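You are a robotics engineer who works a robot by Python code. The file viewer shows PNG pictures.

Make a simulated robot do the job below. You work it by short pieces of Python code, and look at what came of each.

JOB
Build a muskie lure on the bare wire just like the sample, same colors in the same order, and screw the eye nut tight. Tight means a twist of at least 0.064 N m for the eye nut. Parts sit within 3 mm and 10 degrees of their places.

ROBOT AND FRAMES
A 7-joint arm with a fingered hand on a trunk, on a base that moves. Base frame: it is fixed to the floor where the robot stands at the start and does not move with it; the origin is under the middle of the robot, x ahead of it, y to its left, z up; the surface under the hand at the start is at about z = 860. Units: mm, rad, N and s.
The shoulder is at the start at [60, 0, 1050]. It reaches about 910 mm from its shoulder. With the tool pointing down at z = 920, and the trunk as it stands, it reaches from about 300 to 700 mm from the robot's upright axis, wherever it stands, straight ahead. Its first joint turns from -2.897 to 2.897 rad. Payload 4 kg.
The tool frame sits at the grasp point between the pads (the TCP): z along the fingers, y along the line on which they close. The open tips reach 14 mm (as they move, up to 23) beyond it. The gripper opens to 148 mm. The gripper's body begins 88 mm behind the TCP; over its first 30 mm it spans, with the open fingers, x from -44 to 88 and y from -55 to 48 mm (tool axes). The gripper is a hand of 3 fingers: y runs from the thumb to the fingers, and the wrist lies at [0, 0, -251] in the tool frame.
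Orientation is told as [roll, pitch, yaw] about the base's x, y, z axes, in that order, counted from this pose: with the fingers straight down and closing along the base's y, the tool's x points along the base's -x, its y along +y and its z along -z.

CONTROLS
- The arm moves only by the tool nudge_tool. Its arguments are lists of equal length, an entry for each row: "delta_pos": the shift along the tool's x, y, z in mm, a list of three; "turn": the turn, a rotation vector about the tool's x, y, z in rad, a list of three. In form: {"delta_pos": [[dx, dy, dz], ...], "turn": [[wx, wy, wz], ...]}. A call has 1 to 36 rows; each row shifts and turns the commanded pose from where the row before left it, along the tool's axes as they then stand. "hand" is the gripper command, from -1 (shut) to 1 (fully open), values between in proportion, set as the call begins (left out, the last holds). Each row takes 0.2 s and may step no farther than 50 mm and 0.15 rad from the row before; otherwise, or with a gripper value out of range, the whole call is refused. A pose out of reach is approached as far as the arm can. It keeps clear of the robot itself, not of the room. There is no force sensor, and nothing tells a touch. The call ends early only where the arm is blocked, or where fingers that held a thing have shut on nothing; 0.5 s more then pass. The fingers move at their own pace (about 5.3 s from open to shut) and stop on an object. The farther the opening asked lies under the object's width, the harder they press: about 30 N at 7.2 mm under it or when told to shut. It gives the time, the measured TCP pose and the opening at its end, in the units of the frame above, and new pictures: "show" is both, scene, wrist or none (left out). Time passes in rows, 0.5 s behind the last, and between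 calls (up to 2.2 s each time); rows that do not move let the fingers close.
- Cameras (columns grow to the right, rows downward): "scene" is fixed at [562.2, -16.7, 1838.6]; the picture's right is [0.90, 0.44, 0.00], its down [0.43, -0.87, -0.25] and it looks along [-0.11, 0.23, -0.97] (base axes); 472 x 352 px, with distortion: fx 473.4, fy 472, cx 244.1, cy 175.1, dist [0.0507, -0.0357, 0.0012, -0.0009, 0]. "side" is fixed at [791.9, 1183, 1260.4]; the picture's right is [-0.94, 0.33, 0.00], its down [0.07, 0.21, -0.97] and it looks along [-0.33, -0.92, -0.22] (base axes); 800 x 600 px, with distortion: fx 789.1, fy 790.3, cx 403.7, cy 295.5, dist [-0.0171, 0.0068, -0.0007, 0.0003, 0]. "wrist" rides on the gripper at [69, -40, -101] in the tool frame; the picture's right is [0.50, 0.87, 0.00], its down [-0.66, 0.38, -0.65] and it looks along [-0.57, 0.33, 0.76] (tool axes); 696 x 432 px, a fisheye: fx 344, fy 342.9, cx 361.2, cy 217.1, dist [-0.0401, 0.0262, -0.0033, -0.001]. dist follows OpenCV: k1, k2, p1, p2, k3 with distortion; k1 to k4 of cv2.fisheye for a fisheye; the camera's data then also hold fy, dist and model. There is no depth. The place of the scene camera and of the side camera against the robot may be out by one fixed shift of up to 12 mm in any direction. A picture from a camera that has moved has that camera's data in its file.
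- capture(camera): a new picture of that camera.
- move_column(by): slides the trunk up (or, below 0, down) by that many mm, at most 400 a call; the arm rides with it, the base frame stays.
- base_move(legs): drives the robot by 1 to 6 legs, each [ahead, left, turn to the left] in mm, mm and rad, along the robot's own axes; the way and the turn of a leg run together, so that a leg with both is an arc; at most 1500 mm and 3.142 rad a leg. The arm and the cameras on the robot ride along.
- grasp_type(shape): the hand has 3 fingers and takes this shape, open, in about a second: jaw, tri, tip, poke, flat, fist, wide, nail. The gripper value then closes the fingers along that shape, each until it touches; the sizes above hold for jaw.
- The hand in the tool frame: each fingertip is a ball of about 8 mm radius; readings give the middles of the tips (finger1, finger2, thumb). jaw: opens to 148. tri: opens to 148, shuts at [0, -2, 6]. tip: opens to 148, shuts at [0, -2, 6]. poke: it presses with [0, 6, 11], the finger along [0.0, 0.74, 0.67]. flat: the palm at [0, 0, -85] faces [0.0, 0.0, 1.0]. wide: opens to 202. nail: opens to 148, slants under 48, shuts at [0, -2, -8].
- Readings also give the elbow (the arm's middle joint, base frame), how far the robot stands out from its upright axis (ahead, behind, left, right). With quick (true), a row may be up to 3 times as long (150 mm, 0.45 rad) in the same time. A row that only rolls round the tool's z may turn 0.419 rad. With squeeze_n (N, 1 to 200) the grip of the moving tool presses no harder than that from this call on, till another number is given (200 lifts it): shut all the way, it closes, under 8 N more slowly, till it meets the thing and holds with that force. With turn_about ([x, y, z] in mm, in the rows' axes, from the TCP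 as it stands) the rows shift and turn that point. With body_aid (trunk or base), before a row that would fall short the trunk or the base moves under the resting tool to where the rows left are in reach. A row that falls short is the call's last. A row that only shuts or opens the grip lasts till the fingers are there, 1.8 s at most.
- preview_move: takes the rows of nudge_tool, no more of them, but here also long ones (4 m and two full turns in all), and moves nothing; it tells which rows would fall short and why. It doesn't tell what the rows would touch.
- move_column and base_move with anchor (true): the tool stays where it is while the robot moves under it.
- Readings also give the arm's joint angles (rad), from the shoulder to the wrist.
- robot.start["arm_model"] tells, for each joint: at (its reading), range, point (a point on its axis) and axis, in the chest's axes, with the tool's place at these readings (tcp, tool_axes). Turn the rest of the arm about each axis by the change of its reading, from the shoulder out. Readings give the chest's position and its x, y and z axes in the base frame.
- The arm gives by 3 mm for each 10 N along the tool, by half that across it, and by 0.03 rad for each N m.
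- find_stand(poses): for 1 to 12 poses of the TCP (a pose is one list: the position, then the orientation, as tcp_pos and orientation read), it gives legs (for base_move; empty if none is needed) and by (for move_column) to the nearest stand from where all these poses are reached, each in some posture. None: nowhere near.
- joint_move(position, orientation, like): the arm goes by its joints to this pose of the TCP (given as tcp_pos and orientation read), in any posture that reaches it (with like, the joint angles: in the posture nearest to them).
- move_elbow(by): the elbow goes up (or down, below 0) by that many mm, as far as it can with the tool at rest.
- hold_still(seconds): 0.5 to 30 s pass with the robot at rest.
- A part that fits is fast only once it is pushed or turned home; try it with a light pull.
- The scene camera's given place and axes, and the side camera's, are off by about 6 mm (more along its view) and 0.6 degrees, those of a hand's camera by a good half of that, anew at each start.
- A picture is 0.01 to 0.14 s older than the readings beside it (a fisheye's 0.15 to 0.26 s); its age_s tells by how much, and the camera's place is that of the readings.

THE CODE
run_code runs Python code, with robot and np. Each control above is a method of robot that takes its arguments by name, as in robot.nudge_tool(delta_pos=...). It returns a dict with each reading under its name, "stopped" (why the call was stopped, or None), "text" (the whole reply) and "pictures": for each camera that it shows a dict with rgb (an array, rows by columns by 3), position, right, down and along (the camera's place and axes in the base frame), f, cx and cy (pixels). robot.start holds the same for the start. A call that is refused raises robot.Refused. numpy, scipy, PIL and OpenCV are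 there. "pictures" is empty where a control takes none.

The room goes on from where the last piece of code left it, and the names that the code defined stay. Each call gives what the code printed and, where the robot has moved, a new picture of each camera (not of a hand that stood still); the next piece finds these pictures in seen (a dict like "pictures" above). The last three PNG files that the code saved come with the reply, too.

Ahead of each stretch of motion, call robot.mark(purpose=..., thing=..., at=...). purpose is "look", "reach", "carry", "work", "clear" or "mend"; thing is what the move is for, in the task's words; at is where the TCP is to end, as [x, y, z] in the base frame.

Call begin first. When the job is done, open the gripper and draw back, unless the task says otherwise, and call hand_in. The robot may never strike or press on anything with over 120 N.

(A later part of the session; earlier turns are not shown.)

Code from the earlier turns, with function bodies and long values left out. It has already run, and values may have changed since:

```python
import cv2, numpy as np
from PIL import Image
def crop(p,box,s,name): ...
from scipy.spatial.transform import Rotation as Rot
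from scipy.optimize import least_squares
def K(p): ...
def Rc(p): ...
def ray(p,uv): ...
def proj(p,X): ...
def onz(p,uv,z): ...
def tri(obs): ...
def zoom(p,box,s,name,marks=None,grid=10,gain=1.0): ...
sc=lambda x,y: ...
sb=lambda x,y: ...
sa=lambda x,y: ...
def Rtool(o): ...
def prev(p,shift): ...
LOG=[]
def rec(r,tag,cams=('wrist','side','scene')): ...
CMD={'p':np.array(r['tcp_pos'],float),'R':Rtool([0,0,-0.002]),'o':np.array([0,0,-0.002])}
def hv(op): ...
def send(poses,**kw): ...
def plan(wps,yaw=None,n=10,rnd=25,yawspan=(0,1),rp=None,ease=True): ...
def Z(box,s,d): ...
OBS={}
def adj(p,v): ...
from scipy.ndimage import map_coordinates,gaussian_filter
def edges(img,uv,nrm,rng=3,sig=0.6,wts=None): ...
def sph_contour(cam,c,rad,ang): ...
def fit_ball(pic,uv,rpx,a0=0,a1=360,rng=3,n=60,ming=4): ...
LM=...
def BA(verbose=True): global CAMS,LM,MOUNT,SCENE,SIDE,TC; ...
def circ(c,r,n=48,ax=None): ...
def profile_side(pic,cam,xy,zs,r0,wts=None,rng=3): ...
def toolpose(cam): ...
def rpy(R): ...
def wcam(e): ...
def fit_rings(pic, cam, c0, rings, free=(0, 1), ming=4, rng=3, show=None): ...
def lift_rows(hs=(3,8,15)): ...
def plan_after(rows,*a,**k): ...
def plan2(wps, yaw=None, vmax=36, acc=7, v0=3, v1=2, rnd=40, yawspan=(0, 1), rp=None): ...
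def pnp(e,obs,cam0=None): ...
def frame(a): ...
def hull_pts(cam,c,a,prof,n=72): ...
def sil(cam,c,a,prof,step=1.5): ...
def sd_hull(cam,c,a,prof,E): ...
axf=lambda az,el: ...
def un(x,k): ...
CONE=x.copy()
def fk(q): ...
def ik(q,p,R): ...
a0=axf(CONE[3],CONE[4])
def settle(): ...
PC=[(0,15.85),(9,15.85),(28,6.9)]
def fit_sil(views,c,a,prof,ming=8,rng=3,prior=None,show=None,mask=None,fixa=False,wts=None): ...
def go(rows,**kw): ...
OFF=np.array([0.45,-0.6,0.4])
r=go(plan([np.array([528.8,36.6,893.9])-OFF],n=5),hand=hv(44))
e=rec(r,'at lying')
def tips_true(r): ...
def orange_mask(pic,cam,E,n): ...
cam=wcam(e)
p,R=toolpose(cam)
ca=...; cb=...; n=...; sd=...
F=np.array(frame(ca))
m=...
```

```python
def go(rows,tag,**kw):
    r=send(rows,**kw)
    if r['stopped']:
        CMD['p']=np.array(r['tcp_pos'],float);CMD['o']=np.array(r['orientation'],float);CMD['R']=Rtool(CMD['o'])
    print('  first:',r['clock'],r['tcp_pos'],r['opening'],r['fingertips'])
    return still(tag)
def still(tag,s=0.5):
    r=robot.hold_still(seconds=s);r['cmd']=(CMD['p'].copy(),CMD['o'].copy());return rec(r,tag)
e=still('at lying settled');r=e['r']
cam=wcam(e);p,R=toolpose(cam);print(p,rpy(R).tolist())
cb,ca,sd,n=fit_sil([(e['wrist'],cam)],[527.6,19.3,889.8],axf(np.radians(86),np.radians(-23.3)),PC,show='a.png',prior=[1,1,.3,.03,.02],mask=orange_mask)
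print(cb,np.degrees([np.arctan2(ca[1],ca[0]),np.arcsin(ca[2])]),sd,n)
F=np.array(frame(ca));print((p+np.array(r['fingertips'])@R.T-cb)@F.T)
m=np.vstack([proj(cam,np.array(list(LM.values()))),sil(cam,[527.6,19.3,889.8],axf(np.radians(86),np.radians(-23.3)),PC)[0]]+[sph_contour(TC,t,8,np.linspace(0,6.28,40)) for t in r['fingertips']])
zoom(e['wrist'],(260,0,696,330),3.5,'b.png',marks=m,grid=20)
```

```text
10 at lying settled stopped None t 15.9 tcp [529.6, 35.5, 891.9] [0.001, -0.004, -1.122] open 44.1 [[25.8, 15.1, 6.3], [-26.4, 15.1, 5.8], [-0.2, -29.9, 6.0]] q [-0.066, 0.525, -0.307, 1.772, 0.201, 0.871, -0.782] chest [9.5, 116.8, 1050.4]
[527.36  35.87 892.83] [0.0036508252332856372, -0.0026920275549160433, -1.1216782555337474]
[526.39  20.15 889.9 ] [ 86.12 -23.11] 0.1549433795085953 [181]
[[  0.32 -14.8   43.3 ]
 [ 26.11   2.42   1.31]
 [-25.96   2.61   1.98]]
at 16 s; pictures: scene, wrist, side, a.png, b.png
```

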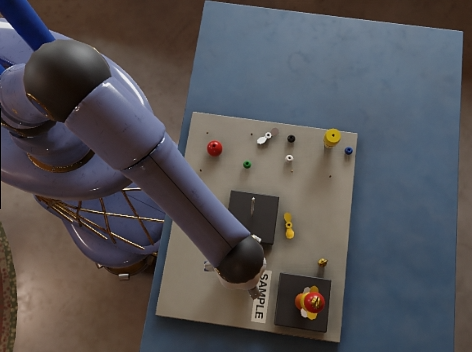

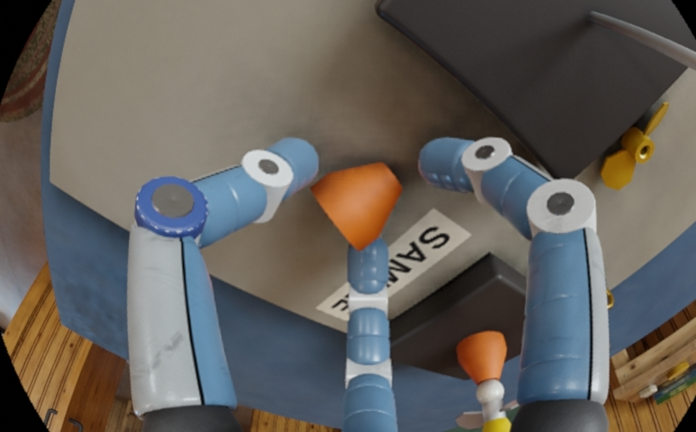

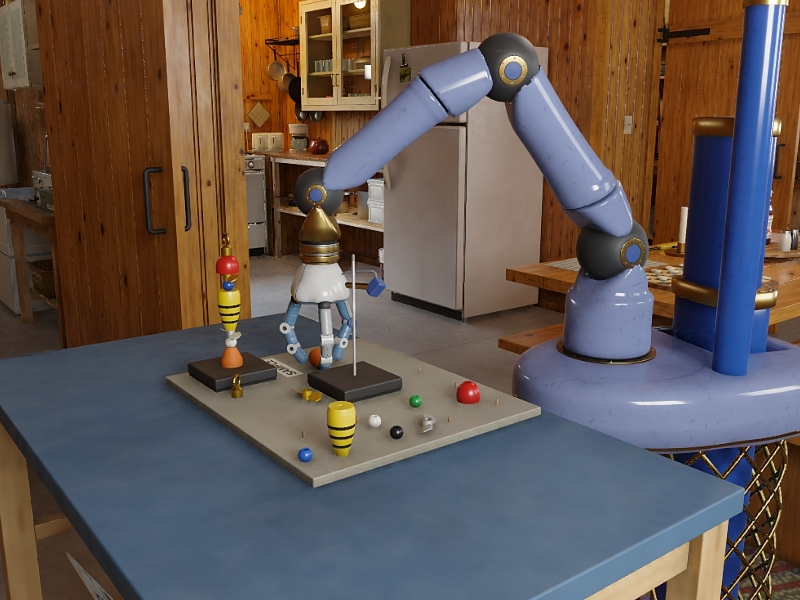

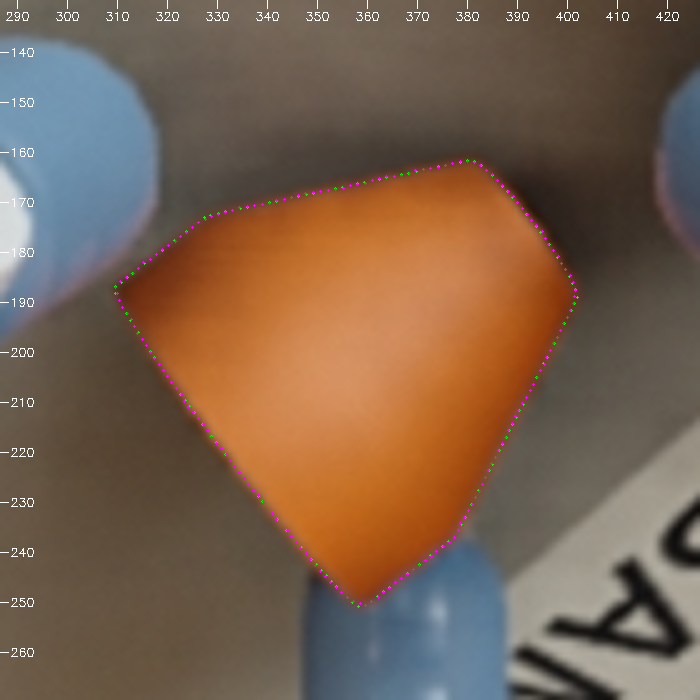

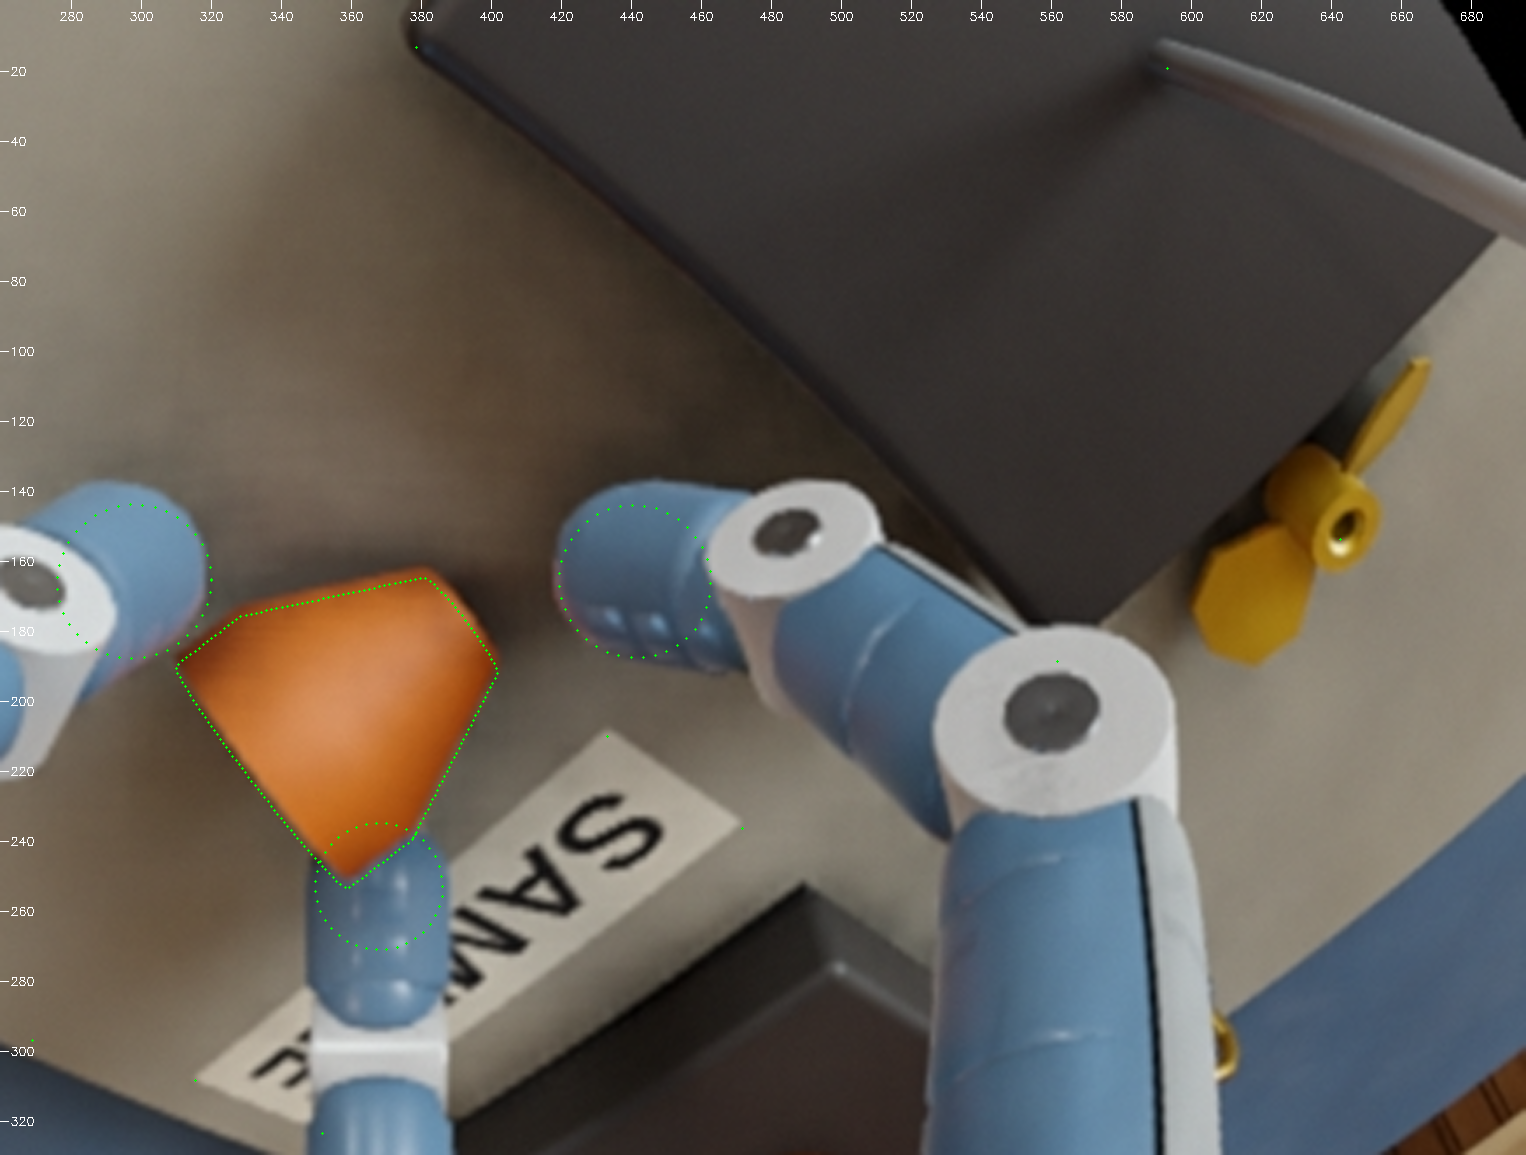

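```python
def cone_in_hand(e,c,a,show='a.png'):
    cb,ca,sd,n=fit_sil([(e['wrist'],TC)],c,a,PC,show=show,prior=[3,3,3,.1,.1],mask=orange_mask,rng=5)
    x=np.array([-.5,.866,0]);x=x-ca*(x@ca);x/=np.linalg.norm(x);F=np.array([x,np.cross(ca,x),ca])
    print('base',cb,'axis az,el',np.degrees([np.arctan2(ca[1],ca[0]),np.arcsin(ca[2])]),round(sd,2),n,'tips in cone',np.round((np.array(e['r']['fingertips'])-cb)@F.T,1).tolist())
    return cb,ca
hb,ha=cone_in_hand(e,R.T@(cb-p),R.T@ca)
q=CMD['p']+[0.1,1.5,1.1]
e=go([(q,CMD['o'])]*4,'pinch lying',hand=hv(30),squeeze_n=5)
hb,ha=cone_in_hand(e,hb,ha)
zoom(e['side'],(280,315,360,385),14,'b.png')
```

```text
base [-13.71  -7.73   2.91] axis az,el [29.53 23.11] 0.15 [182] tips in cone [[0.3, -14.8, 43.3], [26.1, 2.5, 1.3], [-25.9, 2.6, 2.0]]
cmd [528.45  38.7  894.6 ] [0.0, 0.0, -1.122] meas-cmd [ 1.25 -1.6   0.1 ]
  first: 17.2 [529.7, 37.1, 894.7] 31.5 [[13.5, 8.0, 3.5], [-19.8, 13.5, 5.4], [0.5, -24.2, 6.0]]
11 pinch lying stopped None t 17.7 tcp [529.6, 37.1, 894.7] [0.003, -0.004, -1.122] open 31.5 [[13.5, 8.0, 3.5], [-19.8, 11.6, 6.2], [0.5, -24.2, 6.0]] q [-0.068, 0.524, -0.309, 1.772, 0.199, 0.874, -0.778] chest [9.5, 116.8, 1050.4]
base [-11.64  -8.64   2.81] axis az,el [28.87 25.73] 0.18 [129] tips in cone [[2.3, -12.4, 27.4], [21.7, 1.7, 3.8], [-19.5, 1.7, 4.2]]
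at 18 s; pictures: scene, wrist, side, a.png, b.png
```

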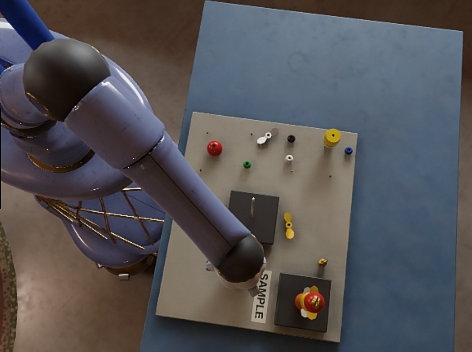

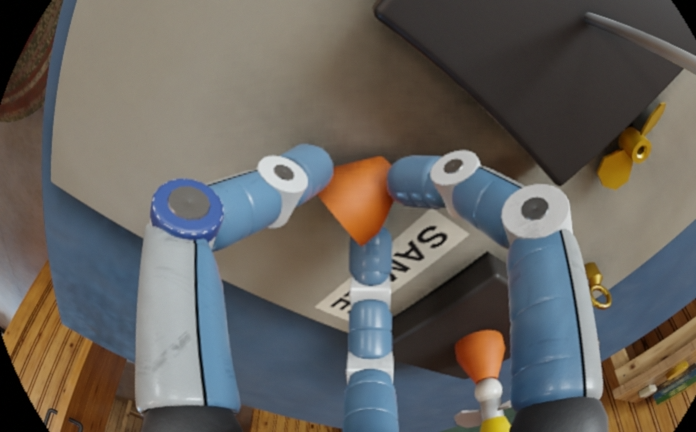

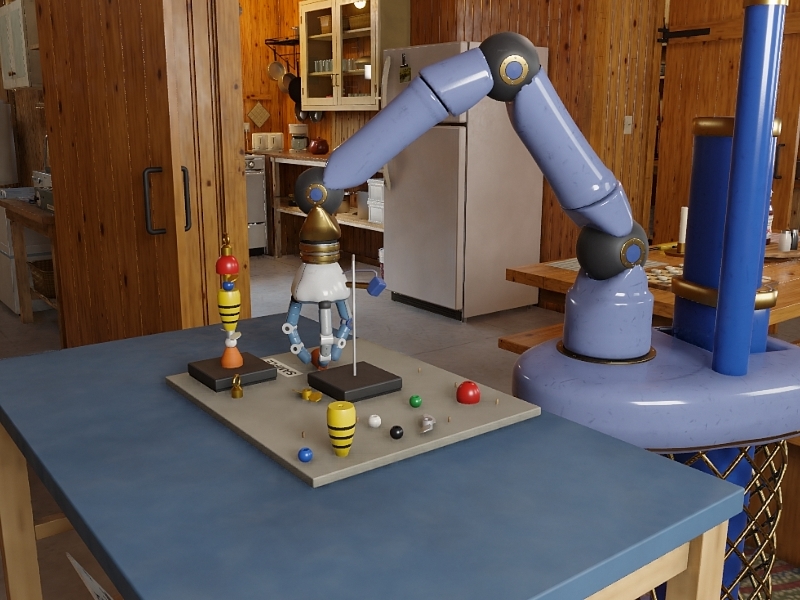

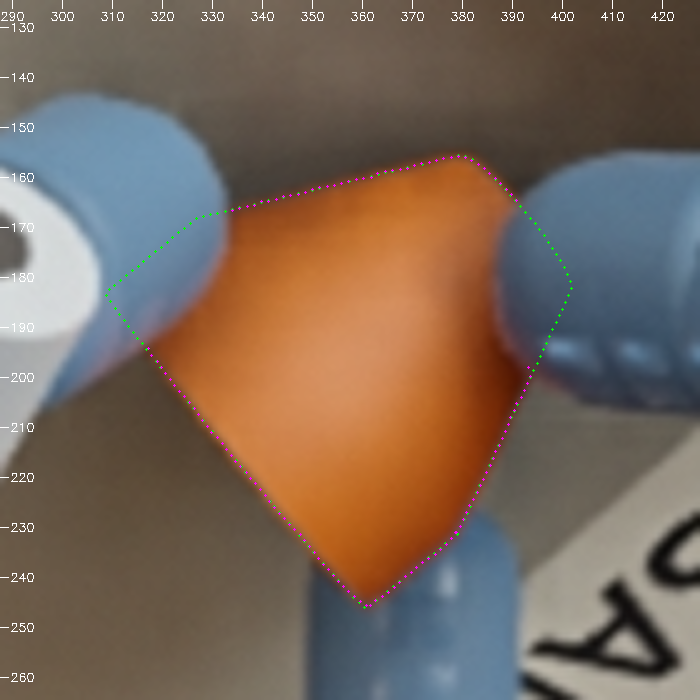

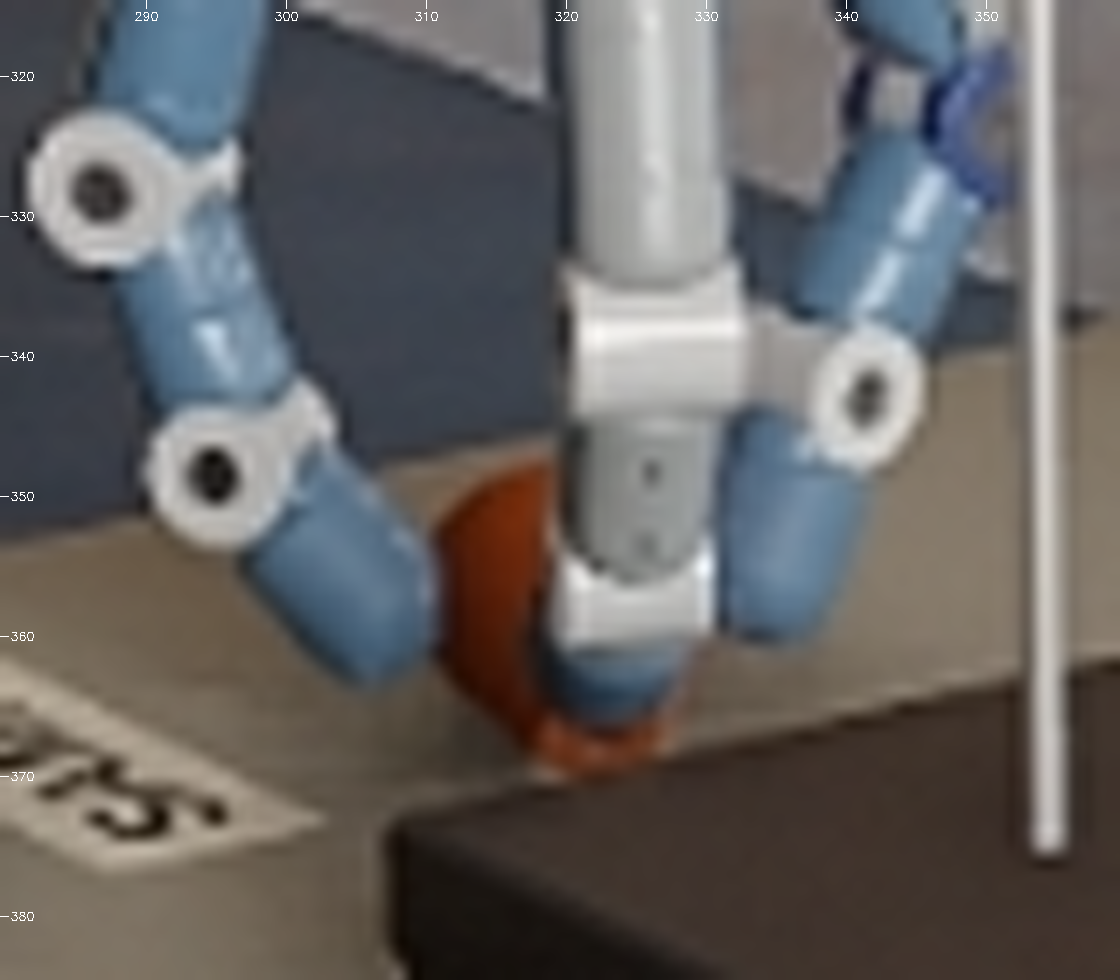

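```python
p0=CMD['p'].copy()
e=go([(p0+[0,0,h],CMD['o']) for h in (2,5,8)],'test lift')
hb,ha=cone_in_hand(e,hb,ha)
e=still('test lift wait',1.0)
hb,ha=cone_in_hand(e,hb,ha)
zoom(e['side'],(280,310,360,380),14,'b.png')
```

```text
cmd [528.45  38.7  902.6 ] [0.0, 0.0, -1.122] meas-cmd [-0.35  0.   -0.9 ]
  first: 18.6 [528.1, 38.7, 901.7] 31.4 [[13.5, 8.0, 3.5], [-19.8, 11.6, 6.2], [0.5, -24.2, 6.0]]
12 test lift stopped None t 19.1 tcp [528.1, 38.5, 901.5] [0.001, -0.004, -1.122] open 31.4 [[13.5, 8.0, 3.5], [-19.8, 11.6, 6.2], [0.5, -24.2, 6.0]] q [-0.073, 0.51, -0.311, 1.768, 0.192, 0.892, -0.773] chest [9.5, 116.8, 1050.4]
base [-11.8   -8.91   2.63] axis az,el [30.26 27.05] 0.14 [126] tips in cone [[1.9, -13.0, 27.5], [21.7, 1.7, 4.7], [-19.4, 1.6, 4.1]]
13 test lift wait stopped None t 20.1 tcp [528.1, 38.5, 901.5] [0.001, -0.004, -1.122] open 31.4 [[13.5, 8.0, 3.5], [-19.8, 11.6, 6.2], [0.5, -24.2, 6.0]] q [-0.073, 0.51, -0.311, 1.768, 0.192, 0.892, -0.773] chest [9.5, 116.8, 1050.4]
base [-11.77  -8.93   2.58] axis az,el [30.23 27.02] 0.14 [126] tips in cone [[1.9, -13.0, 27.5], [21.8, 1.7, 4.7], [-19.4, 1.7, 4.2]]
at 20 s; pictures: scene, wrist, side, a.png, b.png
```

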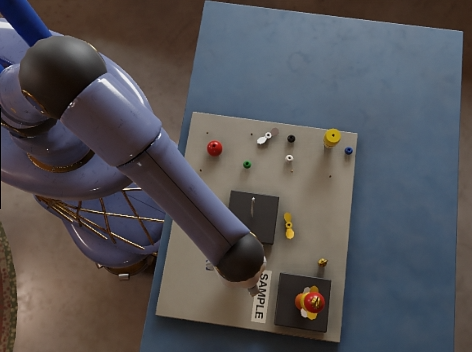

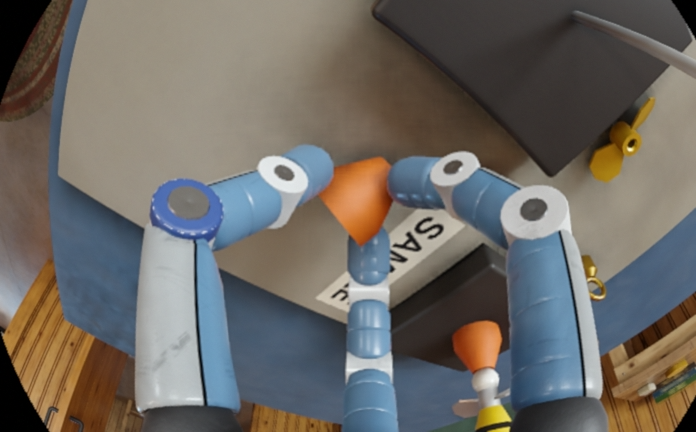

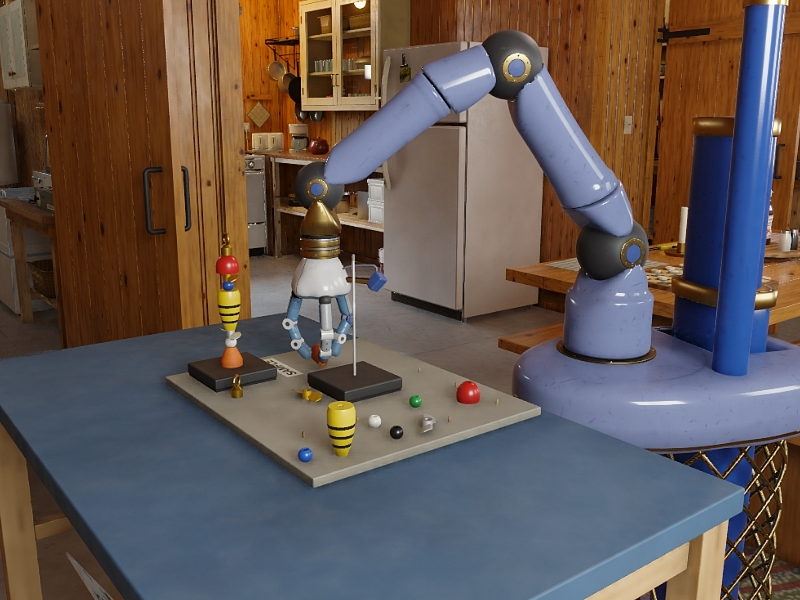

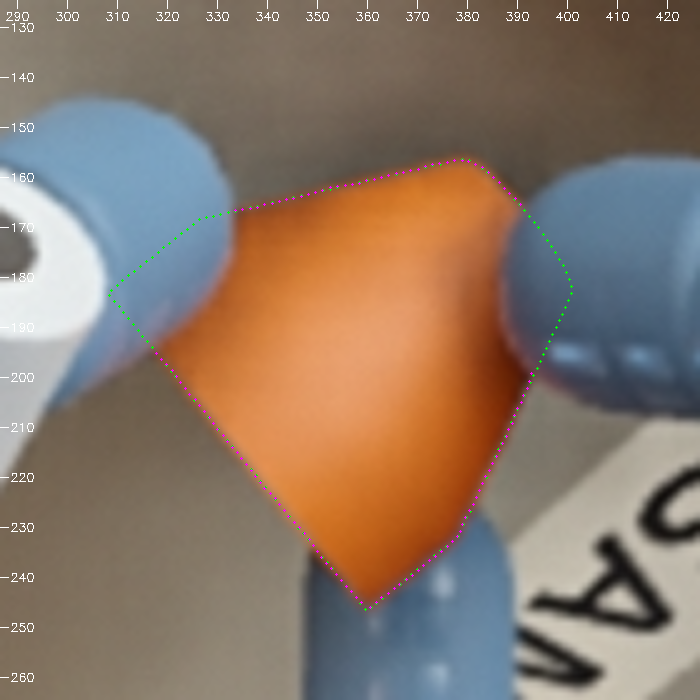

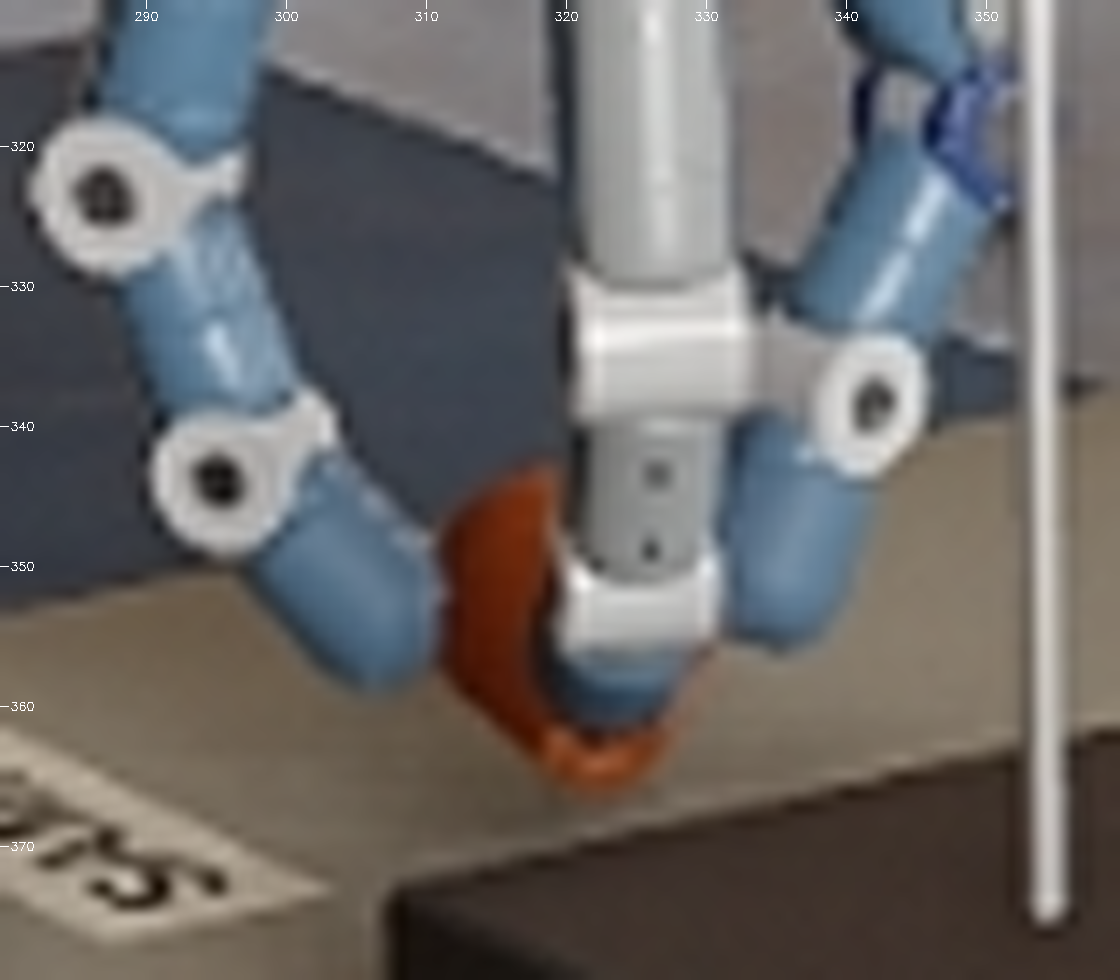

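```python
WT=1066.8;WIRE=np.array([502.4,137.8]);ZB=872.6
def hand_spheres(rt=24):
    S=[]
    for a in np.radians([30,150,270]):
        d=np.array([np.cos(a),np.sin(a),0]);J=[(rt,6,9.5),(rt+16,-9,12),(42+.55*rt,-42,13),(38,-88,12)]
        for A,B in zip(J[:-1],J[1:]):
            for t in np.linspace(0,1,5):
                v=np.array(A)*(1-t)+np.array(B)*t;S.append([*(d*v[0]+[0,0,v[1]]),v[2]])
    for a in np.radians(np.arange(0,360,30)):
        for z in (-99,-120):S.append([34*np.cos(a),34*np.sin(a),z,14])
    S.append([0,0,-110,25])
    for z in (-150,-180,-210,-251):S.append([0,0,z,42 if z==-251 else 35])
    for rr in (55,70):S.append([rr*.866,-rr*.5,-115,12])
    S.append([88*.866,-44,-115,22])
    return np.array(S)
OBST={'wire':(WIRE,890,WT,2),'sample':(np.array([660.,29]),890,1092,17),'sprop1':(np.array([660.,29]),938,944,29),'sprop2':(np.array([660.,29]),1022,1030,29),'yellow':(LM['yellow'][:2],873,918,17),'red':(LM['red'][:2],873,884,16)}
def clear(rows,rt=24,skip=()):
    S=hand_spheres(rt);out={};prev=(CMD['p'],CMD['o'])
    for i,row in enumerate(rows):
        Ra,Rb=Rtool(prev[1]),Rtool(row[1]);w=Rot.from_matrix(Rb@Ra.T).as_rotvec()
        for t in (.25,.5,.75,1):
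            X=prev[0]*(1-t)+row[0]*t+S[:,:3]@(Rot.from_rotvec(w*t).as_matrix()@Ra).T
            ds={k:(np.hypot(np.linalg.norm(X[:,:2]-xy,axis=1),np.maximum(0,np.maximum(X[:,2]-z1,z0-X[:,2])))-rr-S[:,3]).min() for k,(xy,z0,z1,rr) in OBST.items() if k not in skip}
            ds['board']=(X[:,2]-S[:,3]).min()-ZB
            L=(X[:,:2]-WIRE)@np.array([[.95,-.312],[.312,.95]]);ds['stand']=(np.linalg.norm(np.maximum(0,np.c_[np.abs(L)-50,X[:,2]-892.5]),axis=1)-S[:,3]).min()
            for k,d in ds.items():
                if k not in out or d<out[k][0]:out[k]=(round(float(d),1),i)
        prev=row
    return out
def preview(rows):
    p=CMD['p'].copy();R=CMD['R'].copy();D=[];W=[]
    for q,o in rows:
        Rn=Rtool(o);D.append((R.T@(q-p)).tolist());W.append(Rot.from_matrix(R.T@Rn).as_rotvec().tolist());p=q;R=Rn
    print('max step',np.linalg.norm(D,axis=1).max(),np.linalg.norm(W,axis=1).max())
    return robot.preview_move(delta_pos=D,turn=W)['text']
def align(R,a_t):
    a=R@a_t;w=np.cross(a,[0,0,1.]);return Rot.from_rotvec(w/np.linalg.norm(w)*np.arccos(a[2])).as_matrix()@R
Rf=Rot.from_euler('z',-30,degrees=True).as_matrix()@align(CMD['R'],ha)
Pf=np.r_[WIRE,WT+9]-Rf@hb;print(Pf)
n=26;pos=plan([[528,34,1000],[515,70,Pf[2]+22],Pf+[0,0,22],Pf],n=n,rnd=50)
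w=Rot.from_matrix(Rf@CMD['R'].T).as_rotvec()
v=np.clip(np.minimum(np.arange(n)-2.,n-2.-np.arange(n))/4,0,1);u=np.cumsum(v)/v.sum()
rows=[(pp[0],rpy(Rot.from_rotvec(w*ui).as_matrix()@CMD['R'])) for pp,ui in zip(pos,u)]
print(clear(rows));print(preview(rows+[(Pf-[0,0,40],rows[-1][1]),(Pf-[0,0,60],rows[-1][1])]))
q=np.array(e['r']['joint angles'])
for pp,o in rows:
    q=ik(q,pp,Rtool(o));f=fk(q);print(pp,q,f[2][3],f[2][5])
```

```text
[ 498.79  129.4  1087.69]
{'wire': (11.5, 25), 'sample': (58.6, 1), 'sprop1': (46.6, 0), 'sprop2': (54.9, 0), 'yellow': (233.3, 0), 'red': (174.7, 25), 'board': (14.8, 0), 'stand': (12.7, 0)}
max step 40.000000000000014 0.11576889123373718
every row is in reach
fingertips at the last pose, as now bent (base frame): [[497.0, 126.0, 1044.0], [522.0, 126.0, 1021.0], [488.0, 150.0, 1020.0]]
[528.44  38.64 903.82] [-0.07  0.51 -0.31  1.76  0.19  0.9  -0.77] [ 264.56  119.57 1327.01] [ 528.34   38.69 1154.42]
[528.43  38.47 907.34] [-0.07  0.51 -0.31  1.76  0.19  0.91 -0.77] [ 263.02  119.57 1328.09] [ 528.33   38.52 1157.94]
[528.4   38.2  912.97] [-0.07  0.5  -0.32  1.75  0.19  0.92 -0.77] [ 260.58  119.56 1329.78] [ 528.3    38.25 1163.57]
[528.37  37.83 920.53] [-0.05  0.48 -0.31  1.75  0.21  0.94 -0.79] [ 256.3   115.5  1332.67] [ 525.86   31.14 1171.02]
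[528.32  37.39 929.81] [-0.01  0.46 -0.29  1.75  0.26  0.96 -0.84] [ 250.51  107.85 1336.28] [ 520.91   17.25 1179.49]
[528.27  36.86 940.63] [ 0.06  0.44 -0.26  1.75  0.34  0.99 -0.91] [ 243.85   97.23 1339.86] [ 513.34   -3.2  1187.56]
[528.22  36.28 952.79] [ 0.14  0.42 -0.23  1.75  0.45  1.02 -1.  ] [ 237.26   84.24 1342.57] [ 503.    -29.72 1193.23]
[528.08  35.89 966.12] [ 0.22  0.41 -0.21  1.75  0.56  1.08 -1.09] [ 231.73   72.56 1344.15] [ 492.43  -54.98 1196.93]
[527.69  36.28 980.4 ] [ 0.29  0.41 -0.19  1.75  0.66  1.14 -1.16] [ 227.01   62.15 1344.97] [ 481.59  -78.07 1198.57]
[526.98  37.68 995.37] [ 0.36  0.41 -0.17  1.75  0.75  1.2  -1.22] [ 222.91   52.92 1345.27] [ 470.56  -98.44 1198.08]
[ 525.95   40.1  1010.79] [ 0.41  0.41 -0.16  1.76  0.84  1.27 -1.27] [ 219.31   44.73 1345.23] [ 459.48 -115.8  1195.39]
[ 524.62   43.51 1026.38] [ 0.46  0.41 -0.14  1.77  0.93  1.33 -1.32] [ 216.11   37.53 1344.99] [ 448.49 -129.91 1190.49]
[ 523.01   47.84 1041.92] [ 0.51  0.41 -0.13  1.79  1.01  1.39 -1.35] [ 213.29   31.26 1344.63] [ 437.76 -140.6  1183.43]
[ 521.21   52.79 1057.26] [ 0.55  0.41 -0.11  1.82  1.1   1.45 -1.38] [ 210.93   25.77 1344.12] [ 427.49 -147.97 1174.34]
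[ 519.34   58.08 1072.27] [ 0.58  0.42 -0.09  1.85  1.18  1.51 -1.41] [ 209.15   20.89 1343.42] [ 417.9  -152.15 1163.45]
[ 517.13   64.69 1086.25] [ 0.61  0.42 -0.07  1.9   1.26  1.57 -1.44] [ 207.89   16.94 1342.69] [ 408.85 -152.01 1150.38]
[ 514.44   73.27 1098.28] [ 0.63  0.43 -0.05  1.95  1.34  1.62 -1.48] [ 207.48   13.82 1341.8 ] [ 400.27 -146.84 1134.6 ]
[ 511.21   84.21 1106.73] [ 0.64  0.44 -0.03  2.01  1.42  1.66 -1.52] [ 209.     10.91 1340.03] [ 392.2  -136.18 1114.83]
[ 507.74   96.62 1109.69] [ 0.65  0.46  0.01  2.08  1.51  1.71 -1.59] [ 214.47    6.55 1335.68] [ 384.98 -120.92 1089.54]
[ 504.53  108.37 1109.55] [ 0.65  0.5   0.04  2.14  1.58  1.76 -1.66] [ 223.91    0.27 1328.12] [ 379.19 -103.25 1061.51]
[ 501.7   118.74 1108.34] [ 0.65  0.55  0.08  2.19  1.65  1.82 -1.73] [ 236.38   -7.26 1317.44] [ 374.95  -83.94 1033.13]
[ 499.46  126.95 1104.83] [ 0.65  0.61  0.12  2.23  1.7   1.87 -1.8 ] [ 248.67  -13.73 1306.14] [ 372.45  -67.13 1009.93]
[ 498.79  129.4  1098.08] [ 0.65  0.66  0.14  2.24  1.71  1.91 -1.85] [ 260.18  -20.78 1293.82] [371.99 -58.06 990.47]
[ 498.79  129.4  1092.44] [ 0.64  0.7   0.14  2.23  1.72  1.93 -1.87] [ 267.27  -25.48 1285.31] [372.2  -54.5  978.62]
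[ 498.79  129.4  1088.91] [ 0.64  0.71  0.14  2.23  1.72  1.93 -1.88] [ 269.43  -26.84 1282.64] [372.2 -54.5 975.1]
[ 498.79  129.4  1087.69] [ 0.64  0.71  0.14  2.23  1.71  1.93 -1.89] [ 270.17  -27.3  1281.71] [372.2  -54.5  973.88]
at 20 s; pictures: scene, wrist, side
```

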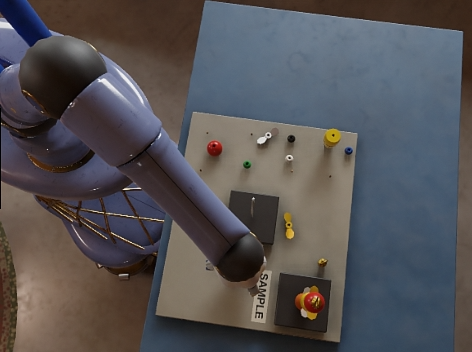

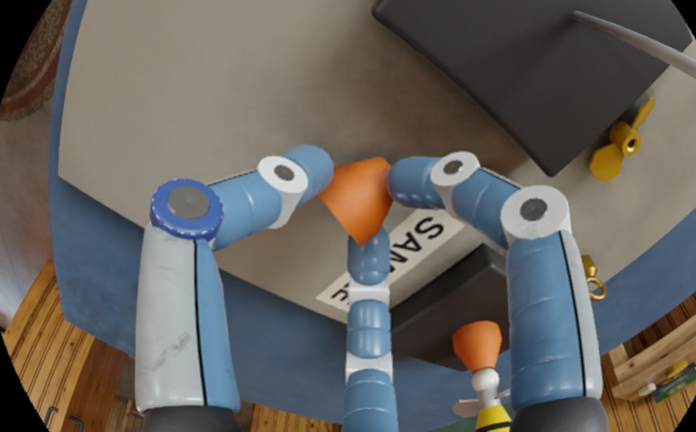

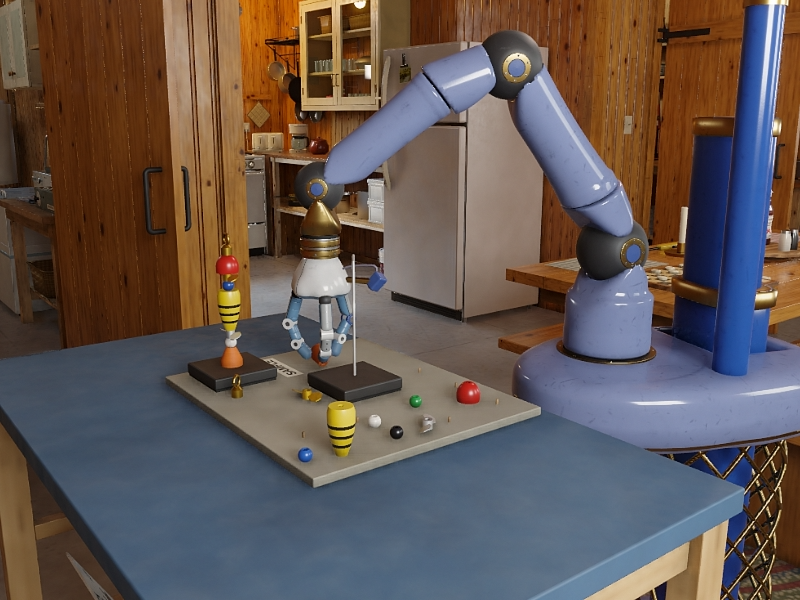

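```python
robot.mark(purpose='carry',thing='orange cone',at=(Pf-[0,0,50]).round(1).tolist())
e=go(rows,'cone over wire')
hb,ha=cone_in_hand(e,hb,ha)
cam=wcam(e);p,R=toolpose(cam);print(p+R@hb,(R@ha).round(4).tolist())
zoom(e['side'],(310,195,400,285),12,'b.png',marks=sil(SIDE,p+R@hb,R@ha,PC)[0])
zoom(e['wrist'],(0,100,440,432),4,'c.png',marks=proj(cam,np.array([np.r_[WIRE,z] for z in np.linspace(892.4,WT,30)]+list(LM.values()))),grid=20)
```

```text
cmd [ 498.79  129.4  1087.69] [2.3625, 0.8784, 0.0598] meas-cmd [0.61 1.   1.91]
  first: 25.8 [499.4, 130.4, 1089.6] 31.2 [[13.5, 8.0, 3.5], [-19.8, 11.6, 6.2], [0.5, -24.2, 6.0]]
14 cone over wire stopped None t 26.3 tcp [499.5, 130.3, 1089.3] [2.363, 0.881, 0.061] open 31.2 [[13.5, 8.0, 3.5], [-19.8, 11.6, 6.2], [0.5, -24.2, 6.0]] q [0.81, 0.73, 0.333, 2.236, 1.662, 1.81, -1.897] chest [9.5, 116.7, 1049.6]
base [-11.73  -8.83   2.6 ] axis az,el [30.94 26.6 ] 0.32 [62] tips in cone [[1.6, -12.8, 27.5], [21.7, 1.8, 4.8], [-19.5, 1.7, 3.8]]
[ 502.67  139.01 1077.33] [0.0087, -0.0156, 0.9998]
at 26 s; pictures: scene, wrist, side, a.png, b.png, c.png
```

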